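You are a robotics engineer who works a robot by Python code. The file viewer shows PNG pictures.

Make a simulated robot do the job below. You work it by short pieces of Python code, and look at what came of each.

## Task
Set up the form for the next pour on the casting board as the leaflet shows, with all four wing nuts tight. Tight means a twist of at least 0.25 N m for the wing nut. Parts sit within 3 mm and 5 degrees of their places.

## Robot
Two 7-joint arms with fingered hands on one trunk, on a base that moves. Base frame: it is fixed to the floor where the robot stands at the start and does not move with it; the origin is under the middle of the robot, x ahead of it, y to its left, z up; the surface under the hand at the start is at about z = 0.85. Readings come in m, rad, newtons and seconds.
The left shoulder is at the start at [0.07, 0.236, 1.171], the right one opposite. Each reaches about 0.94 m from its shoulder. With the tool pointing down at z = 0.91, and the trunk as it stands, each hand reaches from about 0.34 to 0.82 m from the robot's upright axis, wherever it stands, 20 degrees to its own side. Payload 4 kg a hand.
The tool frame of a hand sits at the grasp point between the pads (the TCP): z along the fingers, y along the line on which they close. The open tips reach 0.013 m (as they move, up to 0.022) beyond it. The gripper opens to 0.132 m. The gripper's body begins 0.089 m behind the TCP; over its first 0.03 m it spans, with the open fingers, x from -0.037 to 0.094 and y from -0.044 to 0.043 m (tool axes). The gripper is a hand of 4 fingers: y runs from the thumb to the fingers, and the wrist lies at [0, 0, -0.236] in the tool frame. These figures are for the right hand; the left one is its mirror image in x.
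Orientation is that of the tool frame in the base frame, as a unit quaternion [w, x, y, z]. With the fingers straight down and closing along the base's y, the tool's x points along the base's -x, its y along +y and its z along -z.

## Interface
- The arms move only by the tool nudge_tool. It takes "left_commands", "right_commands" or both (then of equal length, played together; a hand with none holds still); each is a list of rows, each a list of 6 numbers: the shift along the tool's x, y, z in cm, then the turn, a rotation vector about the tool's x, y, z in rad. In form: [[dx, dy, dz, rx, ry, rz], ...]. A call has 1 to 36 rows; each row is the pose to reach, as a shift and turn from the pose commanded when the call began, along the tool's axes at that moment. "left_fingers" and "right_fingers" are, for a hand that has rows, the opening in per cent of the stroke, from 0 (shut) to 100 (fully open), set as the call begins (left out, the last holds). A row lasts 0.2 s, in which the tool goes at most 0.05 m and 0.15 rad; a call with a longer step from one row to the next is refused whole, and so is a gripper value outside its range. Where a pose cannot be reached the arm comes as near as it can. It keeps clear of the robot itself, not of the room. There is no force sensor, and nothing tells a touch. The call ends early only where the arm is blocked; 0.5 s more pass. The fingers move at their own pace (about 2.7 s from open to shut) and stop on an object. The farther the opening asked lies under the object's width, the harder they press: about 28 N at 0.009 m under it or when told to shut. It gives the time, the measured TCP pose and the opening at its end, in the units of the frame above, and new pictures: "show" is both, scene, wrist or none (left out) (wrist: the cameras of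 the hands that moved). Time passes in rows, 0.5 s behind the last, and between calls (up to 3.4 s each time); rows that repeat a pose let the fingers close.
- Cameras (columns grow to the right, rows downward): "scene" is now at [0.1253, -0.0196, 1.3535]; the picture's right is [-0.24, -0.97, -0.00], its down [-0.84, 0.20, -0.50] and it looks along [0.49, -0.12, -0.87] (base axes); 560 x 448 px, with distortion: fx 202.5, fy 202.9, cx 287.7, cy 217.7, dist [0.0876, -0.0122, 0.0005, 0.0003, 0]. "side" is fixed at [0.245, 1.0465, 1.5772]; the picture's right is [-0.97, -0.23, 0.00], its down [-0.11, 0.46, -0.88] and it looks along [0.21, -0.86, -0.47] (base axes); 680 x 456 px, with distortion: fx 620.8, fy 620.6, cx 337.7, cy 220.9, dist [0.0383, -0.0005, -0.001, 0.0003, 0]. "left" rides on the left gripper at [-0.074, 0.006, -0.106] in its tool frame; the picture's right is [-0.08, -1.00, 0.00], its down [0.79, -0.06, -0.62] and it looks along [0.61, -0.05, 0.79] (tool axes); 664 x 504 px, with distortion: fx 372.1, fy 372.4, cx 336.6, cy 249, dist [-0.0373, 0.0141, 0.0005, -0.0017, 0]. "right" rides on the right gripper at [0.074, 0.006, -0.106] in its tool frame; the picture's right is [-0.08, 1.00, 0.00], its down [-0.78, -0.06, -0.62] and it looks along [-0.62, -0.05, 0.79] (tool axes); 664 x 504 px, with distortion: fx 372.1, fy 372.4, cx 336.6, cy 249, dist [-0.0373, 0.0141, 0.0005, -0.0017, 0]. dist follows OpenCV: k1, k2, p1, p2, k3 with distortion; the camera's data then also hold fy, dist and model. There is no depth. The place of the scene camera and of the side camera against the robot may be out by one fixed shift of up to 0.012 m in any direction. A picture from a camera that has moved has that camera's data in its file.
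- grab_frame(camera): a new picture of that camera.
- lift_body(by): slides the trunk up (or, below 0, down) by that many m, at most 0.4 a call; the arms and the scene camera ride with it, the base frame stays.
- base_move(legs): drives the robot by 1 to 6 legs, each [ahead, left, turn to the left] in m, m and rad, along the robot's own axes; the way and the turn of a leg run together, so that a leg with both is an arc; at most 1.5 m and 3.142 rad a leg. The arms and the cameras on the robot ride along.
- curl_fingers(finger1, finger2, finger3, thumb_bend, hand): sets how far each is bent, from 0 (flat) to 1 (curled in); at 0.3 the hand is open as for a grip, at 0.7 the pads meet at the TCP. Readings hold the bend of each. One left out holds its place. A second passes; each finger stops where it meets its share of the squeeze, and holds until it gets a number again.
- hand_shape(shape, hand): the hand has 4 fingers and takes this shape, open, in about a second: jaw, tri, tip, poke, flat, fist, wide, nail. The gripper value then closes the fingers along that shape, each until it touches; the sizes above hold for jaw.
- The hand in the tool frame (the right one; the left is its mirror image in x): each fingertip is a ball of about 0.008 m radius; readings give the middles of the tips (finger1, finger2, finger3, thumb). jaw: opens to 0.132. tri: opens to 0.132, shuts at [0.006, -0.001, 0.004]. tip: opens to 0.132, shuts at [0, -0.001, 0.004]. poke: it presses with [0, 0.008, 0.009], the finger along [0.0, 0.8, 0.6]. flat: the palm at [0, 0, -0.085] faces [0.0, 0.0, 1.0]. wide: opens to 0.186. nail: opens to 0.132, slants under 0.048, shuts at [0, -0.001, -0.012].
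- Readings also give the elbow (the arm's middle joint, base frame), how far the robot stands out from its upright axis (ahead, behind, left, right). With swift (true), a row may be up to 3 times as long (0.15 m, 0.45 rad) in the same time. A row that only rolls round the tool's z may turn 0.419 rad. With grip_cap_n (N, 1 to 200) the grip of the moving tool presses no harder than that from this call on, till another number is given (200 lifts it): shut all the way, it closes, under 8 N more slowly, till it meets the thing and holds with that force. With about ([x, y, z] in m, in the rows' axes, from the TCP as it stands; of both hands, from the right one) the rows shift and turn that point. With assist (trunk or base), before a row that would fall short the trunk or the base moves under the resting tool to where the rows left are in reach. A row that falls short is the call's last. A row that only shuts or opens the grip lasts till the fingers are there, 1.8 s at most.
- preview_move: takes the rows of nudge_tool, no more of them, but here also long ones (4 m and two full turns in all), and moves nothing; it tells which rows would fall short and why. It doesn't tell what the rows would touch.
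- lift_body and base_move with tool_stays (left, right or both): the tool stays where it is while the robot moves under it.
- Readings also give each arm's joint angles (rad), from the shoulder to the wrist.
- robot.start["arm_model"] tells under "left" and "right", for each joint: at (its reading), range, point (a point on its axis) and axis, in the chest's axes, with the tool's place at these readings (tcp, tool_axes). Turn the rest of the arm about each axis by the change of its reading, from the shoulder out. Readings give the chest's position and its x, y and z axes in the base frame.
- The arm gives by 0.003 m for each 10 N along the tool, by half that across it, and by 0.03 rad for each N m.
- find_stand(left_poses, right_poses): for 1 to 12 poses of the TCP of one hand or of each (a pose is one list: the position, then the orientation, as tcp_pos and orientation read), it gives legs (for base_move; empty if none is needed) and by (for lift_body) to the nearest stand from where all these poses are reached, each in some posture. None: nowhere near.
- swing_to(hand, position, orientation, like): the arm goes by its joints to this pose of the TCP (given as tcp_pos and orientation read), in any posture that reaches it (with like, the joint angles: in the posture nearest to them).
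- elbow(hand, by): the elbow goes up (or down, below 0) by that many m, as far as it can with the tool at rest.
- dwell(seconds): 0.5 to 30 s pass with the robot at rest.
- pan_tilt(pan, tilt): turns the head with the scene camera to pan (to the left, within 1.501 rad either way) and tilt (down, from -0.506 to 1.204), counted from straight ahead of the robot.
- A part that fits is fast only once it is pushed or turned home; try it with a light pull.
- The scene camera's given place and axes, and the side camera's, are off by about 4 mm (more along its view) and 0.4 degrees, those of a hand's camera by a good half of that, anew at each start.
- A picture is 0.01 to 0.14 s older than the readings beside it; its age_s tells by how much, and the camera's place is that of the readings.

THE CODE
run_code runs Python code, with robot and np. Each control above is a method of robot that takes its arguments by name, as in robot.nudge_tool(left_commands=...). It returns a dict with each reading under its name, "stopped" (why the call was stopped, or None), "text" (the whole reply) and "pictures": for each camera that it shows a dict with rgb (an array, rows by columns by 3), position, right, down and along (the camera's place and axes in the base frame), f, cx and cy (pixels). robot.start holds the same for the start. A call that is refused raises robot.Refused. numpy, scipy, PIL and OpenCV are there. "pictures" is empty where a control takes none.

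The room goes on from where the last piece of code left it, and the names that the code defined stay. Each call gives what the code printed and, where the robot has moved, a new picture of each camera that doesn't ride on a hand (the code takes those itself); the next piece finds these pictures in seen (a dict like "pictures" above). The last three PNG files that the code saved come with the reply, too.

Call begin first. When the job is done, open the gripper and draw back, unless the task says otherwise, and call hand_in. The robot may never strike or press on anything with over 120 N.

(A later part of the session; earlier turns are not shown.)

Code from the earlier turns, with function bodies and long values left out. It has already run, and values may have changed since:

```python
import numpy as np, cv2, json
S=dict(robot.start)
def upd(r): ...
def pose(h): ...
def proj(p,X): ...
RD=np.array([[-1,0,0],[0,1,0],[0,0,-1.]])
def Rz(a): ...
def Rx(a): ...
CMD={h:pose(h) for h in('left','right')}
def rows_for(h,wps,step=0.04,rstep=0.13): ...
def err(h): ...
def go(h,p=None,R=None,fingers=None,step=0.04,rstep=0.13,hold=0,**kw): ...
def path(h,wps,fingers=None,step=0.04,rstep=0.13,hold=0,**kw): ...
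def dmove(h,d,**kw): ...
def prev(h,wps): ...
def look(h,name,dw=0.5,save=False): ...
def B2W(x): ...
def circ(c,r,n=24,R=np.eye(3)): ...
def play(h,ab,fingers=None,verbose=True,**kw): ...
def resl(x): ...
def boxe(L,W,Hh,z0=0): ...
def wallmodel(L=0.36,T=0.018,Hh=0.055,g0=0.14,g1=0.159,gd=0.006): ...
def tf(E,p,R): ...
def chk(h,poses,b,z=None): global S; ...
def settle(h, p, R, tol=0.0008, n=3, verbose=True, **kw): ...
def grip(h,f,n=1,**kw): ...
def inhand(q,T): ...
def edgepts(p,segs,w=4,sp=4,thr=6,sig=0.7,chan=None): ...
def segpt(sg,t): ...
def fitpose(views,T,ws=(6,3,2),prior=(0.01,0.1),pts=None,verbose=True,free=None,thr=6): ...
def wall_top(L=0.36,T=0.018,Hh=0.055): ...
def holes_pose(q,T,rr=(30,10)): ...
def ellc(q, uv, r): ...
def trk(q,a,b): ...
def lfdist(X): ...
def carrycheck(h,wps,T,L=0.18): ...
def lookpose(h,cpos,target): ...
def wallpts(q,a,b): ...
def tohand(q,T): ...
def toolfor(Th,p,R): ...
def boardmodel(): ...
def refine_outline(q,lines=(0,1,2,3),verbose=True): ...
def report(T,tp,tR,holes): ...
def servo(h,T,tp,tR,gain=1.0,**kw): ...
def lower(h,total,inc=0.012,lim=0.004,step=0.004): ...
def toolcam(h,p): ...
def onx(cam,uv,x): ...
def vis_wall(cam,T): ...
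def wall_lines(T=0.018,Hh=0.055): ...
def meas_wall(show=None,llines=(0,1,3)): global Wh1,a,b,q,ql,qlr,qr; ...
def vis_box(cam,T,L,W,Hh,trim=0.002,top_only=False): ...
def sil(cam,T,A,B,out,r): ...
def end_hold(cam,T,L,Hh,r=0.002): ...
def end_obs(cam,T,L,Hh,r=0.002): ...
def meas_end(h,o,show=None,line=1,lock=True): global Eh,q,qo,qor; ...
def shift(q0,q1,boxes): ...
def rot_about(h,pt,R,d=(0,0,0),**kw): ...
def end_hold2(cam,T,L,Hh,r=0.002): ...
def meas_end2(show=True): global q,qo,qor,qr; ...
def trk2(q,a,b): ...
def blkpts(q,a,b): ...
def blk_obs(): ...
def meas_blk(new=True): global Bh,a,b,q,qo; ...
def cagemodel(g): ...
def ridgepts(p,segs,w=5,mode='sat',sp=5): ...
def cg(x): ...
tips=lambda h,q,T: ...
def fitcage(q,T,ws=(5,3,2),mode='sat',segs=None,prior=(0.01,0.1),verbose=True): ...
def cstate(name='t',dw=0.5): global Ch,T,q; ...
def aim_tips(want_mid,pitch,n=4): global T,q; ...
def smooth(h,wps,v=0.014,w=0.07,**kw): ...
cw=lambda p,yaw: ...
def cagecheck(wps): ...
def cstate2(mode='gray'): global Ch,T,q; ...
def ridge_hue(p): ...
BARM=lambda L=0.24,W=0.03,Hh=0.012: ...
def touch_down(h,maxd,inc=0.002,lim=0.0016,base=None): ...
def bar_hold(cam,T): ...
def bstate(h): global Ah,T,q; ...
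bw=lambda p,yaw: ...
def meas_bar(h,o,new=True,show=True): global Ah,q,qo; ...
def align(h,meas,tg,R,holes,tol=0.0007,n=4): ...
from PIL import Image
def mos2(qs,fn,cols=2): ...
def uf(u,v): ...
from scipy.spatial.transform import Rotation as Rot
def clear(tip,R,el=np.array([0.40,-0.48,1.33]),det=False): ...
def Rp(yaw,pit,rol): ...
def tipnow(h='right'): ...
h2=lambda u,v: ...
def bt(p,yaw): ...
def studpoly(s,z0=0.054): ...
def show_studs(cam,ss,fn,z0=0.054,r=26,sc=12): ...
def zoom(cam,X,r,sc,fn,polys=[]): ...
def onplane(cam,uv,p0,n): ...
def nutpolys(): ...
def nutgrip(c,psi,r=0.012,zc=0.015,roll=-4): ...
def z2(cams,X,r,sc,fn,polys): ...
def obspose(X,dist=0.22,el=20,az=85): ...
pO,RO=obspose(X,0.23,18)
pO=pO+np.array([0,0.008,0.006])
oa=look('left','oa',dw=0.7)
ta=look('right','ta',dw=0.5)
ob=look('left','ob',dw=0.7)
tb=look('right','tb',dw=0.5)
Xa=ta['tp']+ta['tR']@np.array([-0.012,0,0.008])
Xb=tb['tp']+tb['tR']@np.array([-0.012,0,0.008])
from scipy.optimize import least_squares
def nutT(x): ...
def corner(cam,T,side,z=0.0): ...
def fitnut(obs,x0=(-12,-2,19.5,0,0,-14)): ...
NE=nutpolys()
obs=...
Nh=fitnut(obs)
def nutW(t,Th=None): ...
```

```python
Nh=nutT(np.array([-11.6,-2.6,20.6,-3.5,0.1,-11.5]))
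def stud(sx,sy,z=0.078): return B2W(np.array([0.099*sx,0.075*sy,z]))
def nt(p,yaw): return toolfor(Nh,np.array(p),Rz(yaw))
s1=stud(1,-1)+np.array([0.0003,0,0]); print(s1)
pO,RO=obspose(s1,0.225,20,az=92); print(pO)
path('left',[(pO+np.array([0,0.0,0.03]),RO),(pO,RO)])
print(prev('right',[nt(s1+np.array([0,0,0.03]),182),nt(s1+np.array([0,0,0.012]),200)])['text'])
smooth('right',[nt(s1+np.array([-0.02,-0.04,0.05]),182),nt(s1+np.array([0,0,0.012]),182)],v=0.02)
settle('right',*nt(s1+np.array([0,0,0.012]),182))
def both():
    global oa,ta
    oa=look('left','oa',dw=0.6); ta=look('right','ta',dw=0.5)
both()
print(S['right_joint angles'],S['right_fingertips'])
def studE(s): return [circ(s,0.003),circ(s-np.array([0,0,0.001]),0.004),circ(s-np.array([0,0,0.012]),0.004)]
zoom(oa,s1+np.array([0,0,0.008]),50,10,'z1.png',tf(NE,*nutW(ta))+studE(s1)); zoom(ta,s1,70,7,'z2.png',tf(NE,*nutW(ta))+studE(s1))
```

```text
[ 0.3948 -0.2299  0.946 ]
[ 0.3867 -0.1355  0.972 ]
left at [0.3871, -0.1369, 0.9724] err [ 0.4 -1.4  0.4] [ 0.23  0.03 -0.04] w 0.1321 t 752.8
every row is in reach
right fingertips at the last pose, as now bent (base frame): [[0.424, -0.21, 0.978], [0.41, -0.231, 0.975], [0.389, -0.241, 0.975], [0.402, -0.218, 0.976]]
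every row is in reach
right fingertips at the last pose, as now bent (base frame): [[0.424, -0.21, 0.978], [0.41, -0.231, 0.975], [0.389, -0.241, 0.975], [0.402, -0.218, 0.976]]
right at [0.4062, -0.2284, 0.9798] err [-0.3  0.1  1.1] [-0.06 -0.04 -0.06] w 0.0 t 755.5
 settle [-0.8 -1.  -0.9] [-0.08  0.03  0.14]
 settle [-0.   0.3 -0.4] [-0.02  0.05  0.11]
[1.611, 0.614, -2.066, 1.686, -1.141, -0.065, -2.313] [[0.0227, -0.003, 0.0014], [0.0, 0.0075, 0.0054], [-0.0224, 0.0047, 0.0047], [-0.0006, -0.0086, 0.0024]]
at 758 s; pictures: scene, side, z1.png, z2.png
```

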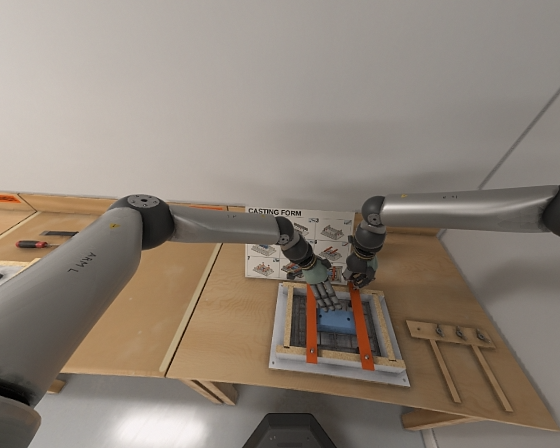

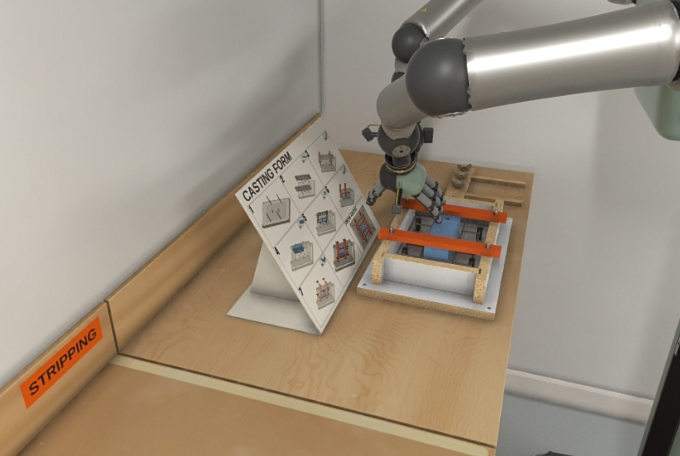

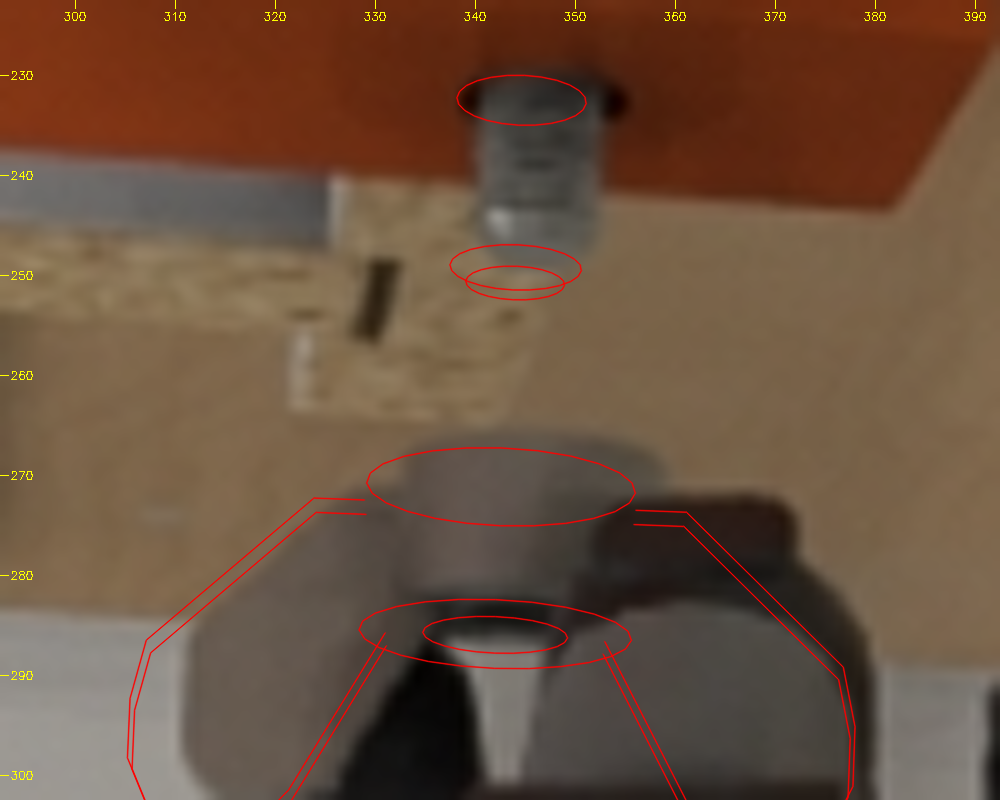

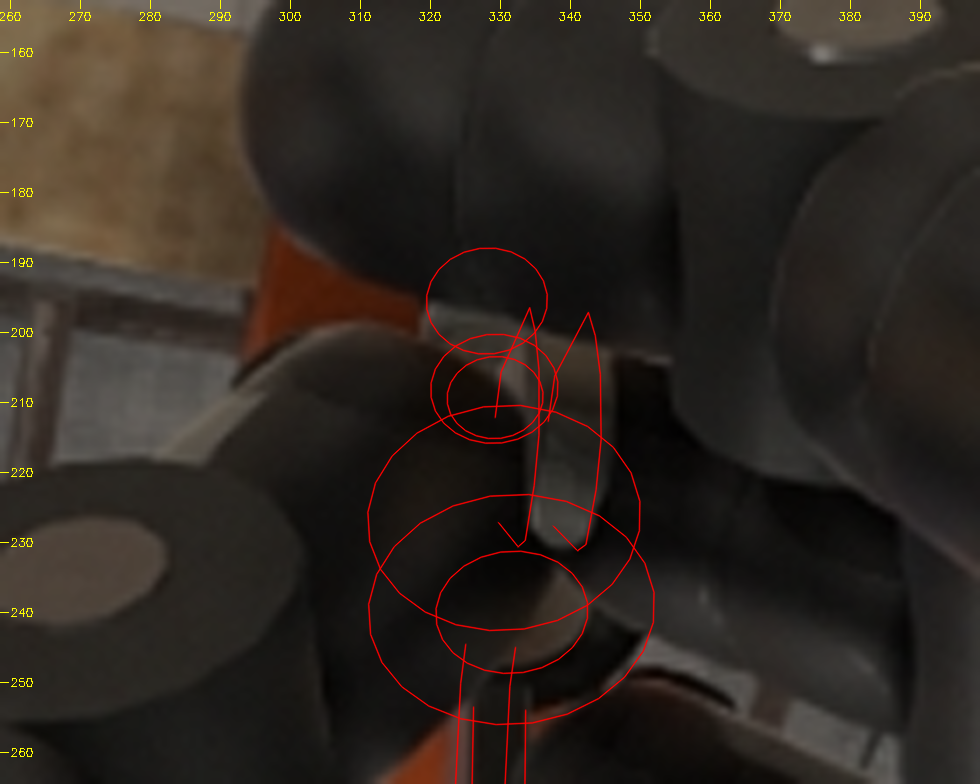

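```python
dmove('right',[-0.0003,0.0004,-0.011],step=0.003,verbose=False)
both()
print(nutW(ta)[0]-s1)
def vw(r=36,sc=14,fn='z1.png',ov=False,s=None):
    s=s1 if s is None else s
    zoom(oa,s+np.array([0,0,0.003]),r,sc,fn,(tf(NE,*nutW(ta))+studE(s)) if ov else [])
vw()
```

```text
[ 0.0003 -0.     -0.0011]
at 760 s; pictures: scene, side, z1.png
```

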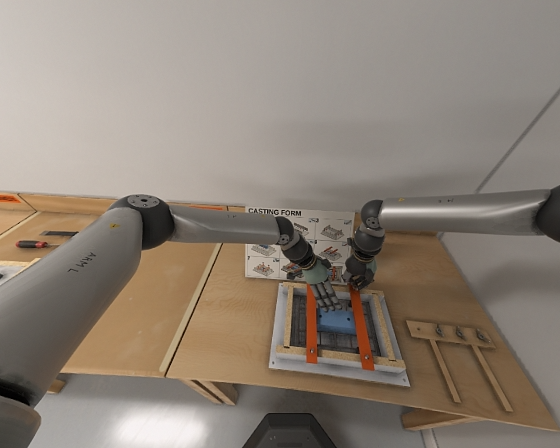

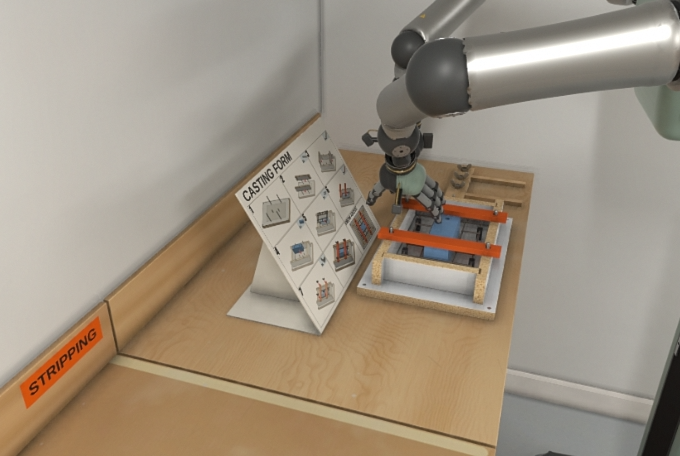

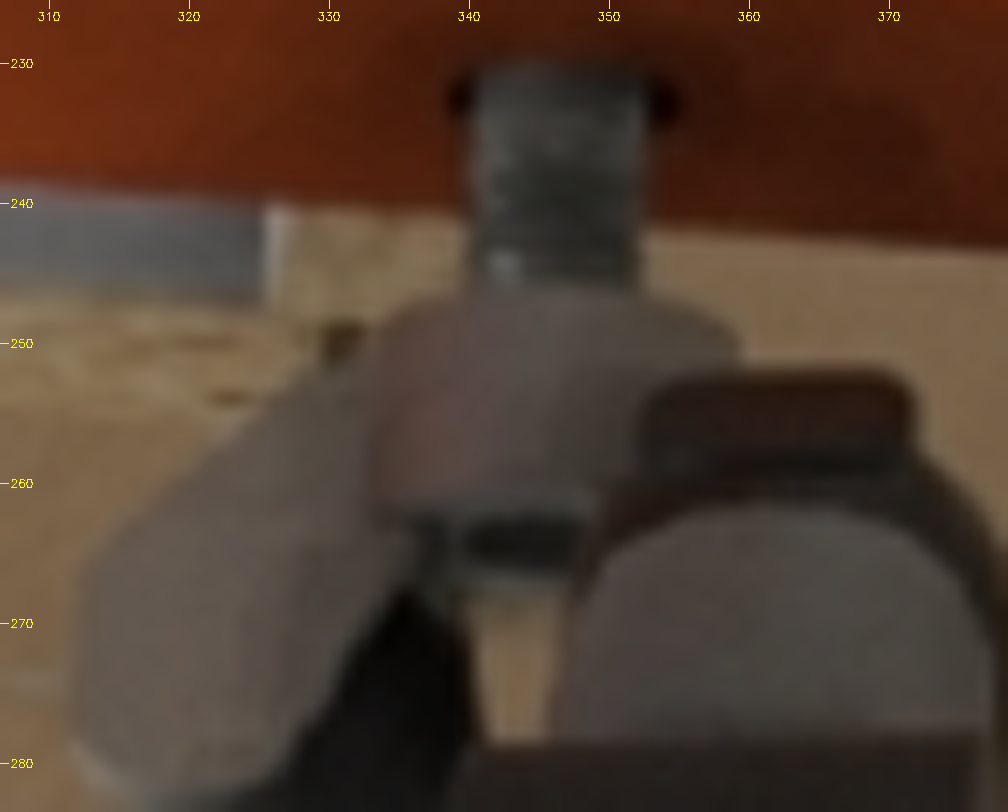

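```python
from PIL import ImageDraw
FR=[]
def snap(lbl='',s=None,r=34):
    global oa
    s=s1 if s is None else s
    oa=look('left','oa',dw=0.5)
    uv=np.ravel(proj(OREF,s))
    u0,v0=int(uv[0]),int(uv[1])
    im=Image.fromarray(oa['rgb']).crop((u0-r,v0-26,u0+r,v0+36)).resize((2*r*6,62*6),Image.BICUBIC).rotate(180)
    im=im.point(lambda x:min(255,int(255*(x/255)**0.8*1.15)))
    d=ImageDraw.Draw(im); d.text((4,4),lbl,fill=(255,255,0))
    for v in range((v0-26)//5*5+5,v0+36,5):
        y=62*6-1-((v-(v0-26))*6+3); d.line([(0,y),(8,y)],fill=(255,255,0)); d.text((10,y-5),str(v),fill=(255,255,0))
    FR.append(im)
def flush(fn='f.png',cols=3):
    global FR
    w,h=FR[0].size; rows=(len(FR)+cols-1)//cols
    M=Image.new('RGB',(w*min(cols,len(FR)),h*rows))
    for i,im in enumerate(FR): M.paste(im,((i%cols)*w,(i//cols)*h))
    M.save(fn); FR=[]
OREF=oa
def nutnow():
    p,R=pose('right'); return p+R@Nh[0],R@Nh[1]
def nutcmd():
    p,R=CMD['right']; return p+R@Nh[0],R@Nh[1]
snap('0')
for i in range(5):
    dmove('right',[0,0,-0.0012],verbose=False)
    snap(str(i+1)); print(i+1,np.round((nutnow()[0]-s1)*1000,1),np.round((nutcmd()[0]-s1)*1000,1),np.round(np.array(S['right_fingertips'][1:])*1000,1).tolist())
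    if (nutnow()[0]-nutcmd()[0])[2]>0.0015: break
flush()
```

```text
1 [-1.5  0.7 -1. ] [-0.9 -0.4 -0.9] [[0.0, 7.5, 5.4], [-22.4, 4.7, 4.7], [-0.6, -8.6, 2.4]]
2 [ 0.5  0.1 -1.7] [-0.9 -0.4 -2.1] [[0.0, 7.5, 5.4], [-22.4, 4.7, 4.7], [-0.6, -8.6, 2.4]]
3 [ 0.5  0.1 -1.7] [-0.9 -0.4 -3.3] [[0.0, 7.5, 5.4], [-22.4, 4.7, 4.7], [-0.6, -8.6, 2.4]]
at 764 s; pictures: scene, side, f.png
```

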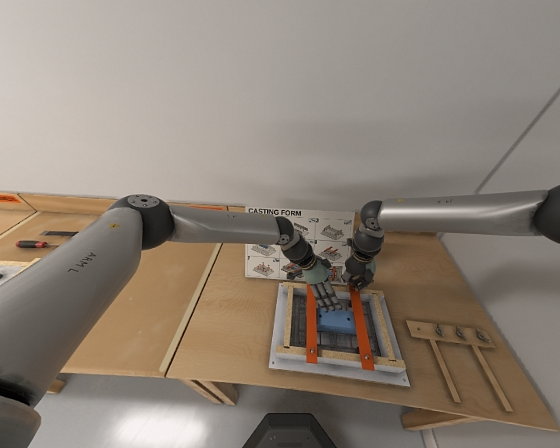

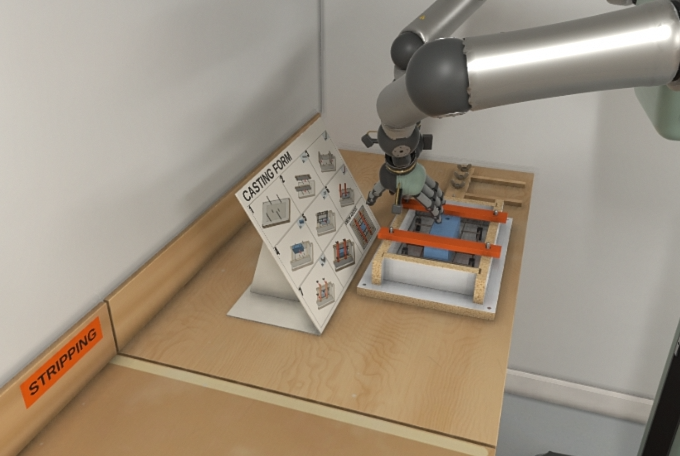

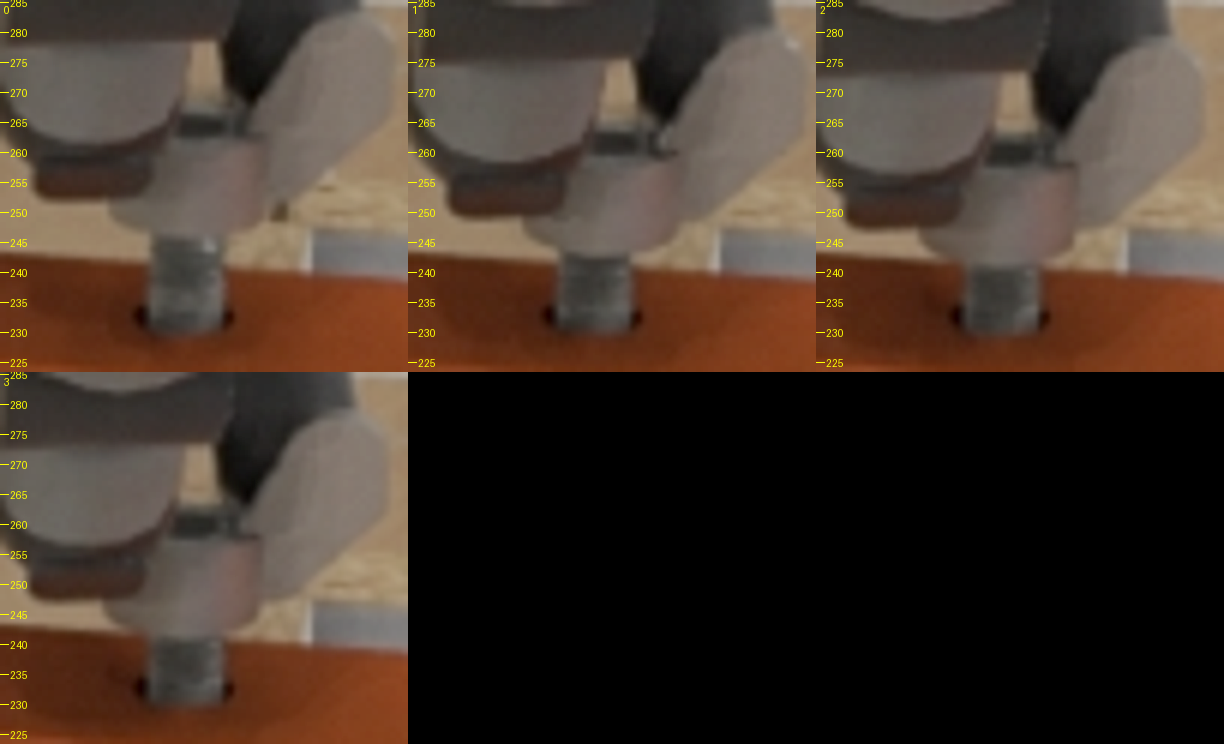

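```python
def turn(dy,dz=0.0,dxy=(0,0),st=7.5):
    p,R=nutcmd(); n=int(np.ceil(abs(dy)/st))
    wps=[toolfor(Nh,p+np.array([dxy[0],dxy[1],dz])*(k/n),Rz(dy*k/n)@R) for k in range(1,n+1)]
    return play('right',wps,verbose=False)
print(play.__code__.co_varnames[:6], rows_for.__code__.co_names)
def turn(dy,dz=0.0,dxy=(0,0),st=7.5):
    p,R=nutcmd(); n=int(np.ceil(abs(dy)/st))
    wps=[toolfor(Nh,p+np.array([dxy[0],dxy[1],dz])*(k/n),Rz(dy*k/n)@R) for k in range(1,n+1)]
    return path('right',wps,rstep=0.149,verbose=False)
def st(l=''): print(l,np.round((nutnow()[0]-s1)*1000,1),np.round((nutcmd()[0]-s1)*1000,1),np.round(np.array(S['right_fingertips'][1:])*1000,1).tolist(),S['right_joint angles'][6],S['stopped'])
dmove('right',[0,0,-0.0008],verbose=False); snap('p'); st('p')
for k in range(2):
    turn(-45,-0.0002); snap('t%d'%k); st(k)
flush()
```

```text
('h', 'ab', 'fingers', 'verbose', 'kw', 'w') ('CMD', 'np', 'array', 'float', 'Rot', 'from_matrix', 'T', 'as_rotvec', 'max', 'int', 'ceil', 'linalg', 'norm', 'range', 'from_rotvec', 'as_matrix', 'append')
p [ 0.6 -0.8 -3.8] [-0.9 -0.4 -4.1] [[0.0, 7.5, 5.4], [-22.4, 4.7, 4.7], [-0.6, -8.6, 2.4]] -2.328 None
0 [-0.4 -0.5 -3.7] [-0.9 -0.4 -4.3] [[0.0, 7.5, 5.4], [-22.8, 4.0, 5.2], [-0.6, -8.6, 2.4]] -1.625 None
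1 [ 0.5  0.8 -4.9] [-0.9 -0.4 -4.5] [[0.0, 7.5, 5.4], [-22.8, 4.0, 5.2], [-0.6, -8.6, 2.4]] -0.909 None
at 769 s; pictures: scene, side, f.png
```

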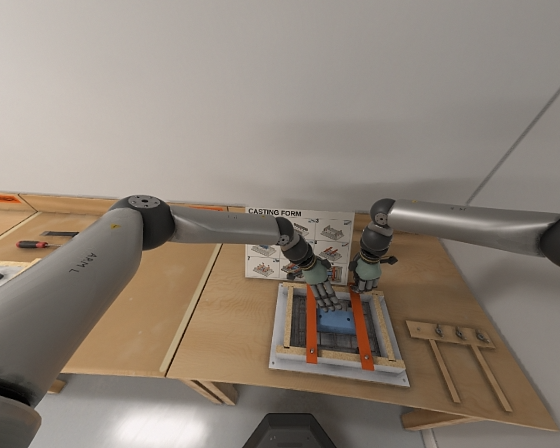

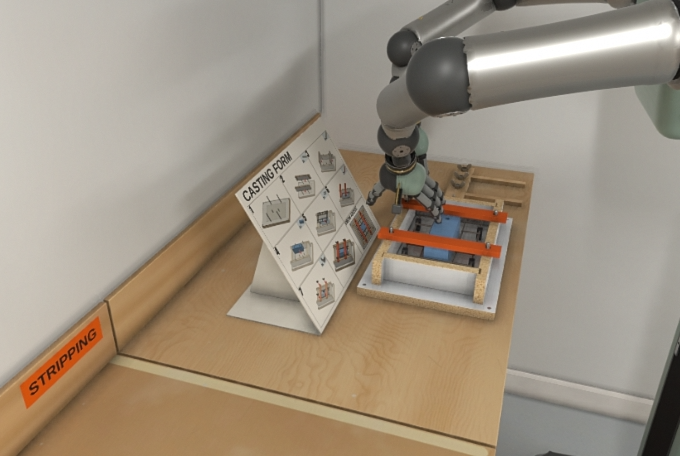

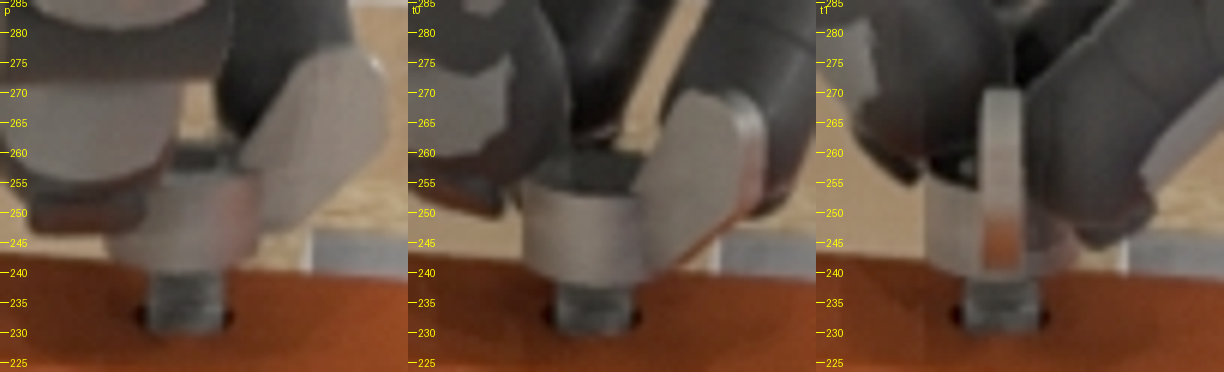

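```python
for k in range(4):
    turn(-45,-0.0005); snap('t%d'%k); st(k)
flush()
```

```text
0 [ 0.1  0.3 -4.5] [-0.9 -0.4 -5. ] [[0.0, 7.5, 5.4], [-23.6, 4.7, 5.0], [-0.6, -8.6, 2.4]] -0.152 None
1 [ 0.5 -1.1 -4.4] [-0.9 -0.4 -5.5] [[0.0, 7.5, 5.4], [-23.6, 4.7, 5.0], [-0.6, -8.6, 2.4]] 0.639 None
2 [ 0.3  1.4 -6.4] [-0.9 -0.4 -6. ] [[0.0, 7.5, 5.4], [-23.6, 4.7, 5.0], [-0.6, -8.6, 2.4]] 1.447 None
3 [-0.  -0.3 -6.4] [-0.9 -0.4 -6.5] [[0.0, 7.5, 5.4], [-23.6, 4.7, 5.0], [-0.6, -8.6, 2.4]] 2.279 None
at 777 s; pictures: scene, side, f.png
```

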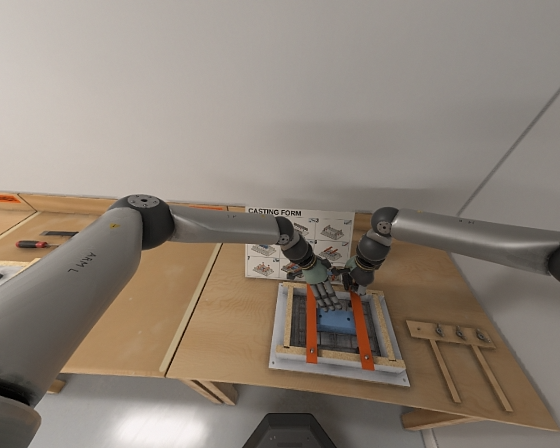

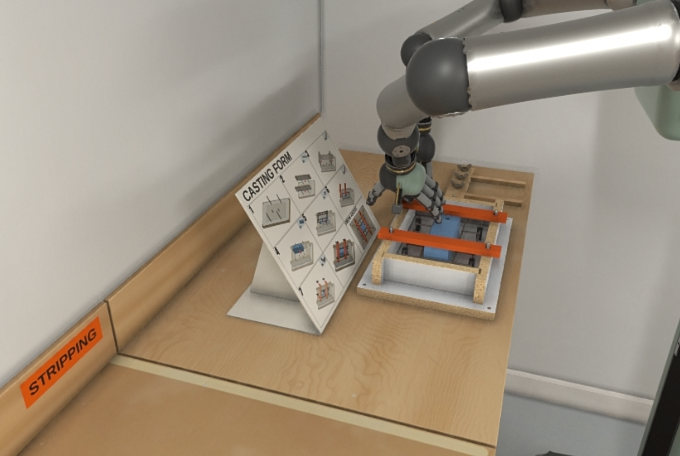

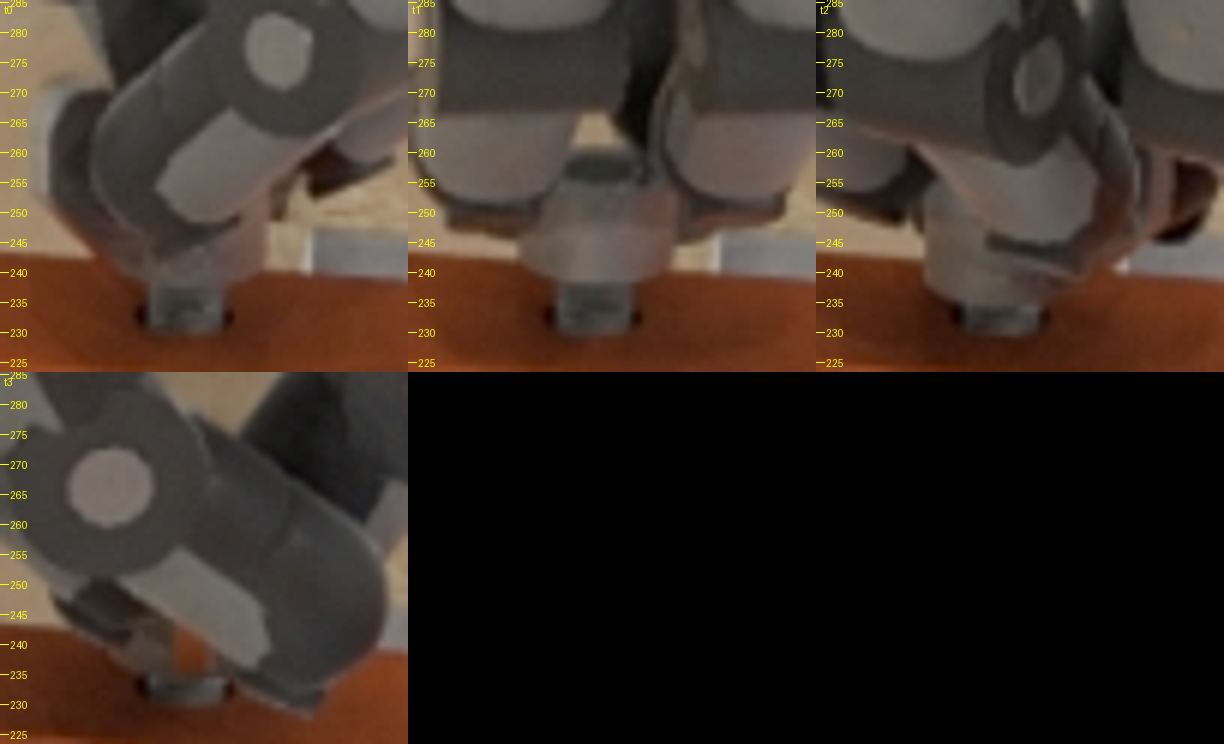

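```python
snap('a')
grip('right',14,n=1)
snap('open')
dmove('right',[0,0,0.026],step=0.007,verbose=False)
snap('up')
ta=look('right','ta')
print(Rot.from_matrix(nutcmd()[1]).as_euler('xyz',degrees=True))
flush()
zoom(ta,s1,70,7,'z2.png',studE(s1))
```

```text
grip None 0.0179 [0.65, 0.64, 0.64, 0.65] [[23.0, 16.1, 4.8], [0.0, 18.2, 5.1], [-23.2, 16.7, 5.8], [-0.1, -19.3, 4.6]] (array([ 0.8, -0. ,  0.2]), array([ 0.22, -0.16,  0.04]))
[  0.0611  -0.0261 -87.8848]
at 782 s; pictures: scene, side, f.png, z2.png
```

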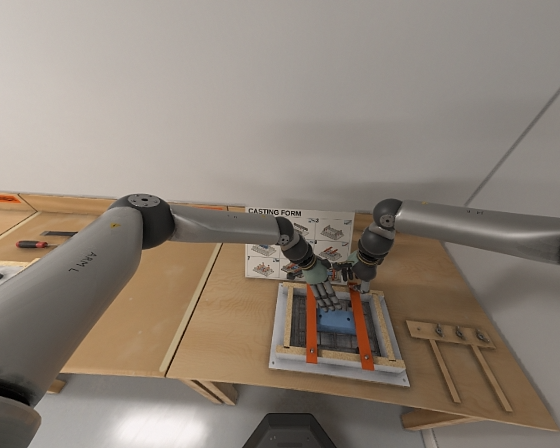

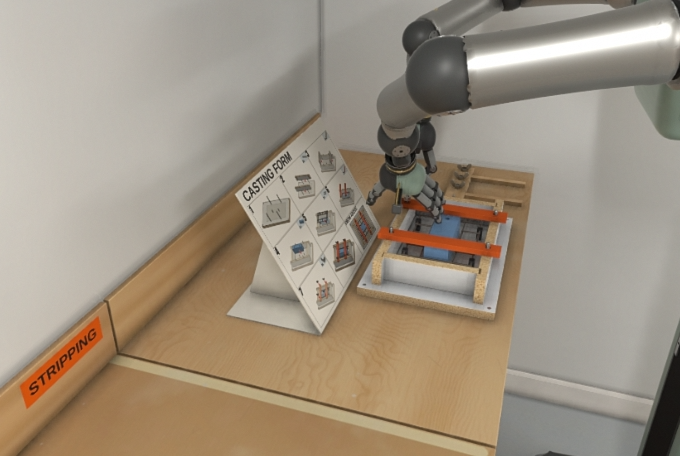

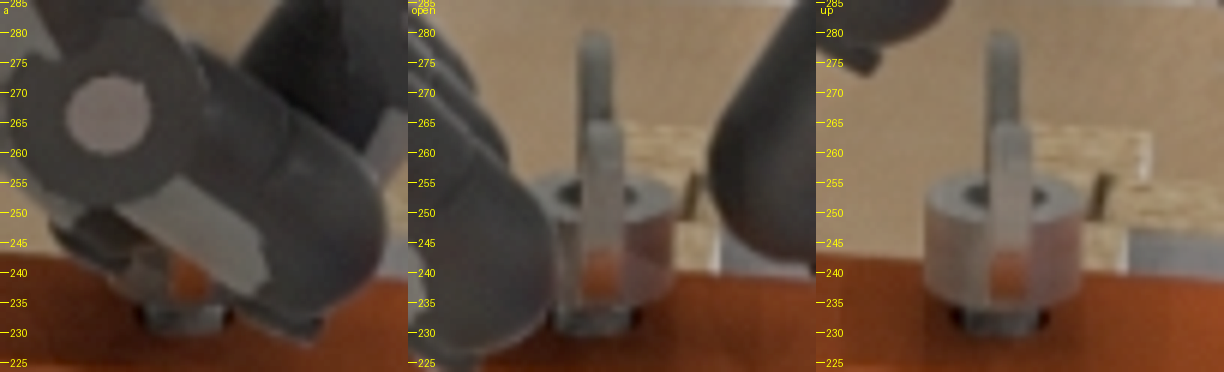

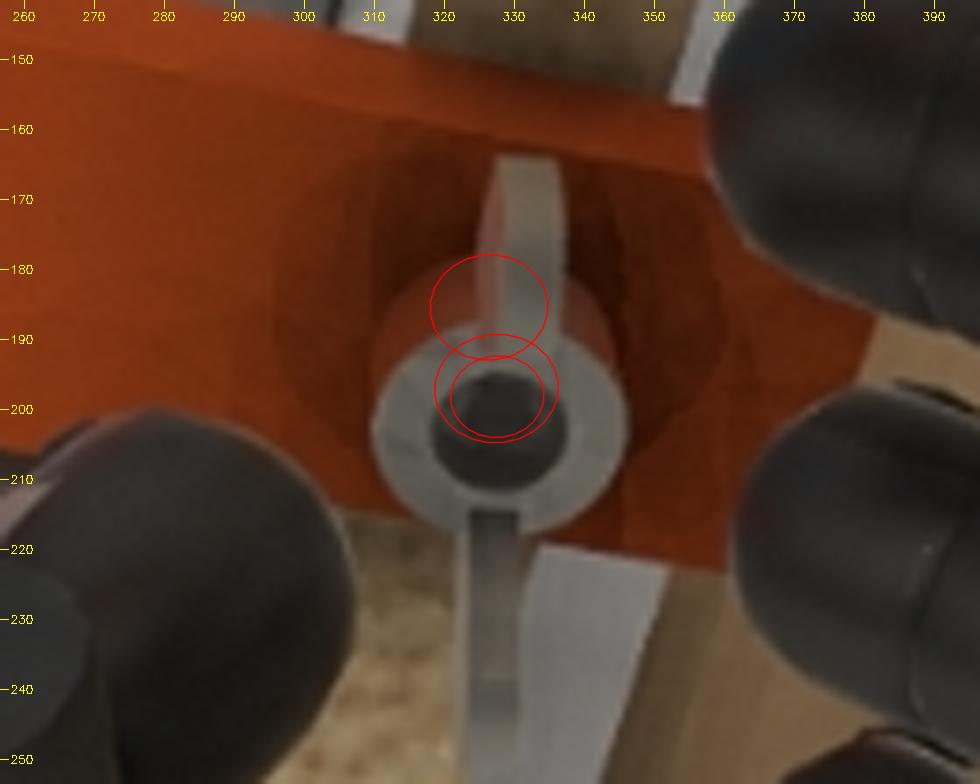

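```python
def tp3(): return np.round(np.array(S['right_fingertips'])[1:,1]*1000,1).tolist()
def take(ny,z,cap=15,xy=None,lift=0.026):
    xy=SXY if xy is None else xy
    p,R=CMD['right']
    cy=Rot.from_matrix(nutcmd()[1]).as_euler('xyz',degrees=True)[2]
    cy=NY[0]
    n=int(np.ceil(abs(ny-cy)/8))+1
    path('right',[nt((xy[0],xy[1],z+lift),cy+(ny-cy)*k/n) for k in range(1,n+1)],rstep=0.149,verbose=False)
    NY[0]=ny
    go('right',*nt((xy[0],xy[1],z),ny),step=0.007,verbose=False)
    upd(robot.nudge_tool(right_commands=[[0]*6]*2,right_fingers=0,grip_cap_n=cap))
def tw(dy,pitch=0.00125):
    turn(dy,pitch*dy/360); NY[0]+=dy
def release(lift=0.026):
    upd(robot.nudge_tool(right_commands=[[0]*6],right_fingers=14))
    dmove('right',[0,0,lift],step=0.007,verbose=False)
SXY=s1[:2]+np.array([-0.0006,-0.0003]); NY=[-87.9]
zN=s1[2]-0.0068
for j in range(2):
    take(93,zN); print('grip',tp3(),np.round((nutnow()[0]-nutcmd()[0])*1000,1))
    for k in range(3):
        tw(-60); print('  ',NY[0],tp3(),np.round((nutnow()[0]-nutcmd()[0])*1000,1),S['stopped'])
    zN-=0.000625
    release(); snap('s%d'%j)
flush()
```

```text
grip [9.4, 4.8, -8.4] [1.3 1.3 0.3]
   33 [9.4, 3.9, -6.6] [ 0.7 -0.9  0.6] None
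   -27 [9.0, 3.9, -6.6] [ 0.5 -0.5  0.3] None
   -87 [9.0, 3.9, -6.6] [0.8 0.1 1.1] None
grip [9.3, 3.0, -6.5] [ 0.2  1.6 -0.6]
   33 [9.3, 3.2, -6.5] [ 1.   1.6 -0.5] None
   -27 [9.6, 3.2, -8.3] [ 0.5  0.9 -0.3] None
   -87 [9.6, 3.5, -7.0] [ 1.  -0.   0.9] None
at 819 s; pictures: scene, side, f.png
```

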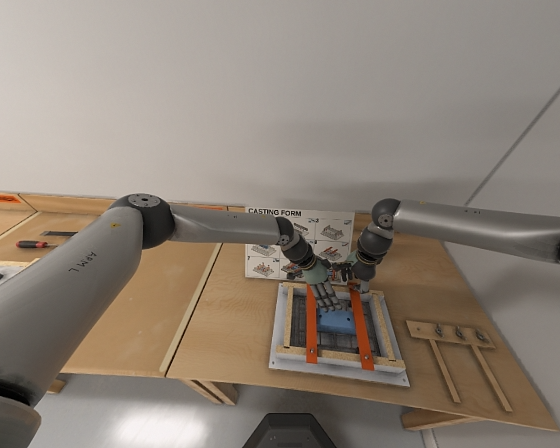

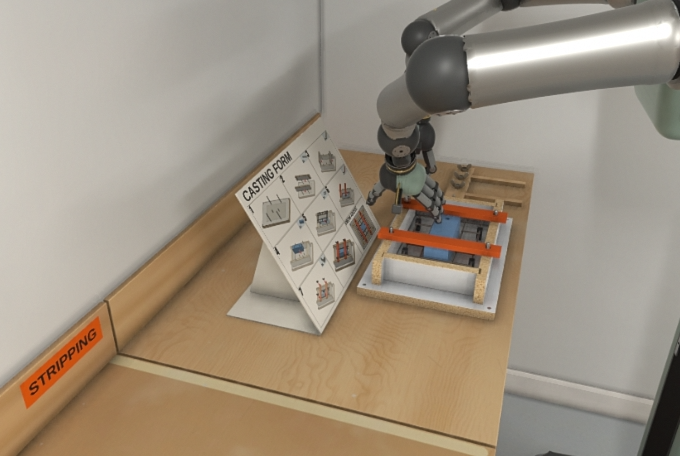

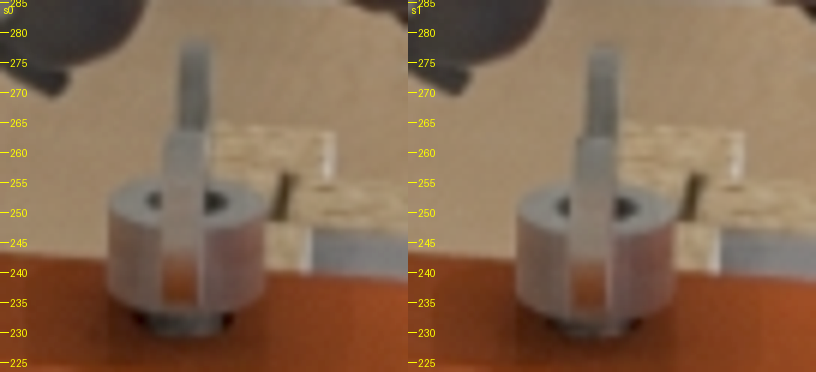

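```python
def stroke(z,start=93,total=180,ch=30,cap=15,pr=True):
    take(start,z,cap); b=tp3()
    if pr: print('grip',b)
    for k in range(int(total/ch)):
        tw(-ch); t=tp3()
        if pr: print('  ',NY[0],t,np.round((nutnow()[0]-nutcmd()[0])*1000,1),np.round(err('right')[1][2],2),S['stopped'] or '')
        if t[1]-t[0]>-2.5 or S['stopped']: return True
    return False
for j in range(3):
    hit=stroke(zN,ch=60 if j<2 else 30)
    if hit: print('resistance'); snap('hit'); break
    zN-=0.000625
    release(); snap('s%d'%j)
flush()
```

```text
grip [9.4, 5.2, -6.9]
   33 [9.7, 4.0, -6.6] [2.2 0.  0.4] -0.06 
   -27 [9.0, 4.0, -6.6] [ 0.6 -1.5  1.1] -0.26 
   -87 [8.4, 4.0, -6.6] [-1.5 -1.2  1.2] -0.28 
grip [10.3, 5.6, -5.4]
   33 [9.7, 3.5, -5.2] [2.4 1.  2. ] -0.05 
   -27 [9.7, 4.2, -5.2] [1.3 0.2 0.6] -0.03 
   -87 [9.7, 4.2, -5.2] [0.2 0.4 0.9] -0.2 
grip [9.8, 3.5, -7.4]
   63 [9.8, 3.1, -7.4] [0.9 2.1 0.1] -0.13 
   33 [9.8, 2.1, -7.4] [ 1.7 -0.2  1.4] -0.05 
   3 [9.8, 2.1, -7.4] [1.7 0.  1.2] -0.37 
   -27 [9.8, 2.1, -7.4] [2.2 0.1 1.3] -0.15 
   -57 [9.8, 2.1, -7.4] [ 2.2 -1.4  0.4] 0.05 
   -87 [9.8, 2.1, -7.4] [ 0.6 -1.3  0.3] -0.03
at 873 s; pictures: scene, side, f.png
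```

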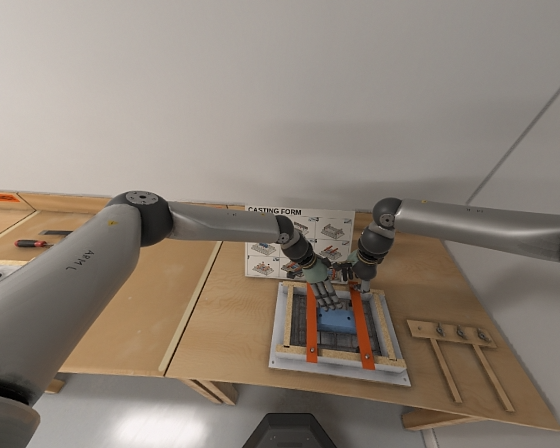

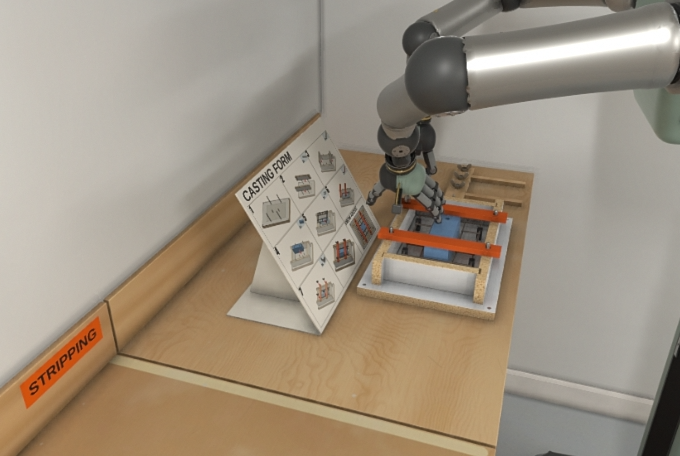

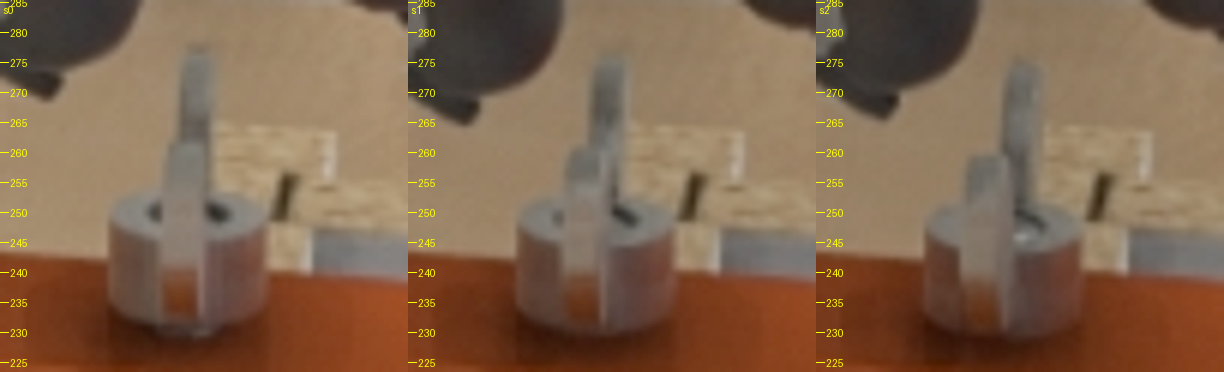

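```python
def snapt(lbl=''):
    global ta
    ta=look('right','ta',dw=0.5)
    im=Image.fromarray(ta['rgb']).crop((280,180,400,310)).resize((360,390),Image.BICUBIC)
    im=im.point(lambda x:min(255,int(255*(x/255)**0.65*1.15)))
    d=ImageDraw.Draw(im); d.text((4,4),lbl,fill=(255,255,0))
    FR.append(im)
take(90,zN); print('grip',tp3()); snapt('0')
for k in range(12):
    tw(-15); t=tp3()
    print('  ',NY[0],t,np.round((nutnow()[0]-nutcmd()[0])*1000,1),np.round(err('right')[1][2],2),S['stopped'] or '')
    if t[1]-t[0]>-3.5 or S['stopped']: break
snapt(str(NY[0]))
flush()
```

```text
grip [9.5, 3.5, -6.8]
   75 [9.5, 3.1, -7.4] [1.8 1.7 2.3] 0.01 
   60 [9.5, 2.6, -7.4] [0.5 1.4 1.1] 0.01 
   45 [9.5, 2.6, -7.4] [1.2 2.2 2.4] -0.14 
   30 [9.5, 2.6, -7.4] [2.2 1.9 1.9] -0.14 
   15 [9.5, 2.6, -7.4] [3.9 1.9 1.1] -0.02 
   0 [9.5, 3.3, -7.4] [3.  0.1 1.5] -0.03 
   -15 [9.5, 3.3, -7.4] [ 3.6 -0.1 -0.2] -0.18 
   -30 [9.5, 3.3, -7.4] [ 2.5 -1.   2. ] -0.28 
   -45 [9.5, 3.3, -7.4] [ 0.7 -0.7  1.1] -0.0 
   -60 [9.5, 3.3, -7.4] [ 2.6 -0.4  1.1] 0.03 
   -75 [9.5, 2.4, -7.4] [ 0.7 -1.5  1.5] 0.09 
   -90 [9.5, 2.4, -7.4] [ 0.8 -1.2  1.5] -0.22
at 891 s; pictures: scene, side, f.png
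```

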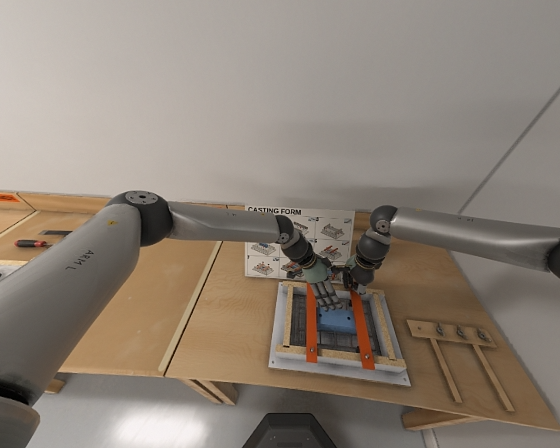

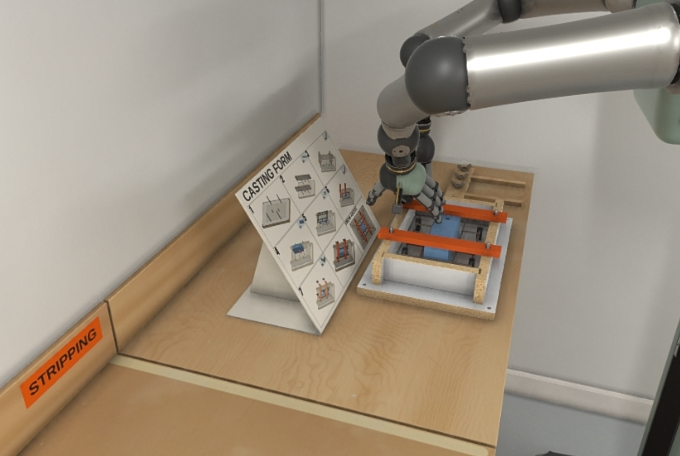

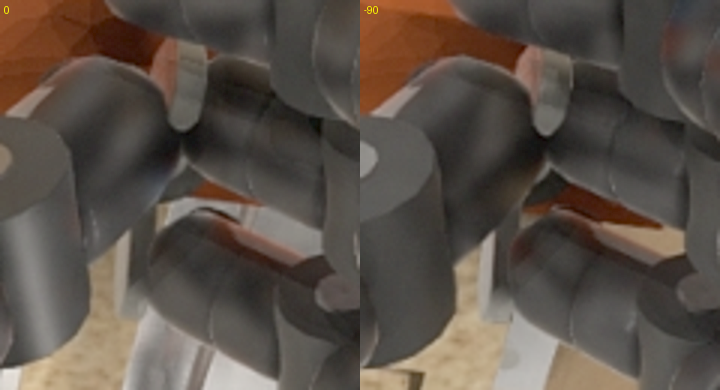

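```python
zN-=0.000625
release(); snap('s')
def take(ny,z,cap=15,xy=None,lift=0.026,fix=True):
    xy=SXY if xy is None else xy
    cy=NY[0]
    n=int(np.ceil(abs(ny-cy)/8))+1
    path('right',[nt((xy[0],xy[1],z+lift),cy+(ny-cy)*k/n) for k in range(1,n+1)],rstep=0.149,verbose=False)
    NY[0]=ny
    go('right',*nt((xy[0],xy[1],z),ny),step=0.007,verbose=False)
    e=nutnow()[0]-np.array([xy[0],xy[1],z]); print('  e',np.round(e*1000,1))
    if fix and np.abs(e).max()>0.001: dmove('right',-0.7*e,verbose=False)
    upd(robot.nudge_tool(right_commands=[[0]*6]*2,right_fingers=0,grip_cap_n=cap))
SXY=s1[:2]+np.array([0.0003,0.0])
Nh=nutT(np.array([-11.8,-1.8,20.6,-3.5,0.1,-13]))
take(87,zN+0.0005); print('grip',tp3()); 
for k in range(12):
    tw(-15); t=tp3()
    print('  ',NY[0],t,np.round((nutnow()[0]-nutcmd()[0])*1000,1),np.round(err('right')[1][2],2),S['stopped'] or '')
    if t[1]-t[0]>-3.5 or S['stopped']: break
snap('e')
flush(); snapt(str(NY[0])); flush('g.png')
```

```text
e [ 1.2  2.6 -0.1]
grip [11.2, 5.9, -5.9]
   72 [11.2, 3.7, -5.9] [0.1 3.1 1.3] -0.03 
   57 [11.2, 2.7, -5.9] [0.2 3.6 0.2] -0.05 
   42 [10.7, 2.7, -5.9] [1.  2.  0.6] -0.08 
   27 [10.7, 2.7, -5.9] [-0.   2.3  0.4] 0.01 
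   12 [10.7, 2.7, -5.9] [1.1 2.2 1.2] 0.19 
   -3 [10.7, 2.7, -5.9] [ 2.4  1.8 -0.1] 0.33 
   -18 [10.7, 2.7, -5.9] [1.  1.3 1.2] -0.06 
   -33 [10.7, 2.7, -5.9] [0.2 1.3 1.2] 0.18 
   -48 [10.7, 2.7, -5.9] [1.  2.1 1.3] 0.19 
   -63 [10.7, 4.3, -5.9] [0.1 0.6 0.6] 0.04 
   -78 [10.7, 4.3, -4.9] [0.6 1.4 2. ] 0.16 
   -93 [10.7, 4.3, -4.9] [0.2 1.2 1.3] 0.22
at 913 s; pictures: scene, side, f.png, g.png
```

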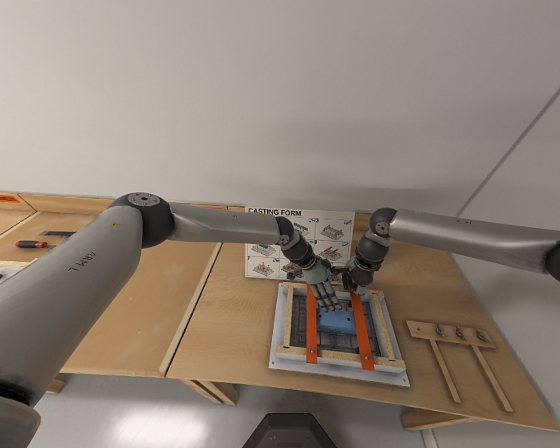

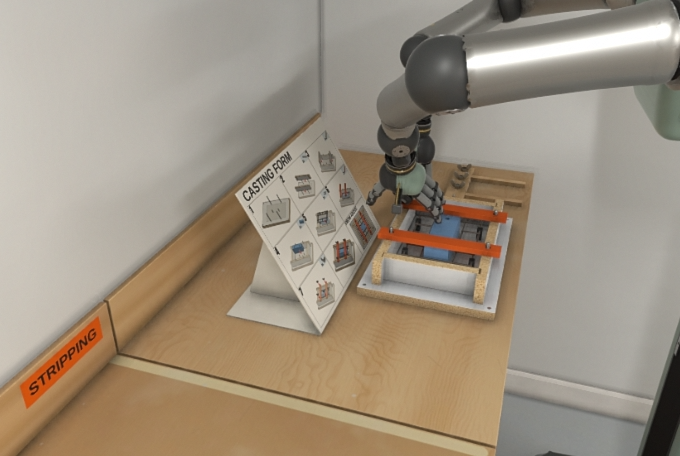

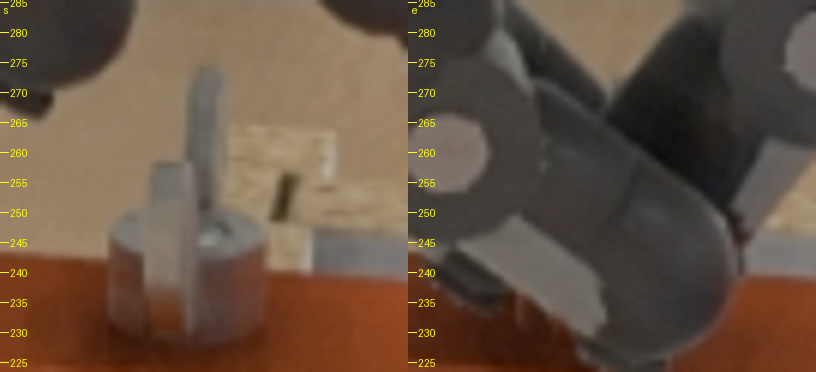

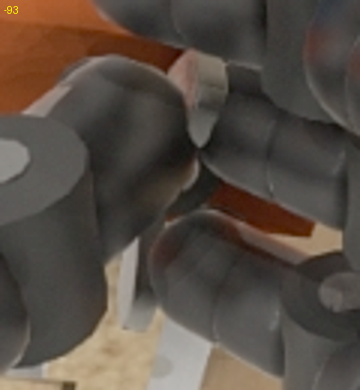

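```python
zN-=0.000625
release(); snap('s'); flush()
ta=look('right','ta'); zoom(ta,s1,70,6,'z2.png')
print(S['chest position'],S['right_joint angles'])
```

```text
[-0.1099, -0.0033, 1.4241] [1.396, 0.749, -1.73, 1.773, -1.279, -0.23, 2.405]
at 917 s; pictures: scene, side, f.png, z2.png
```

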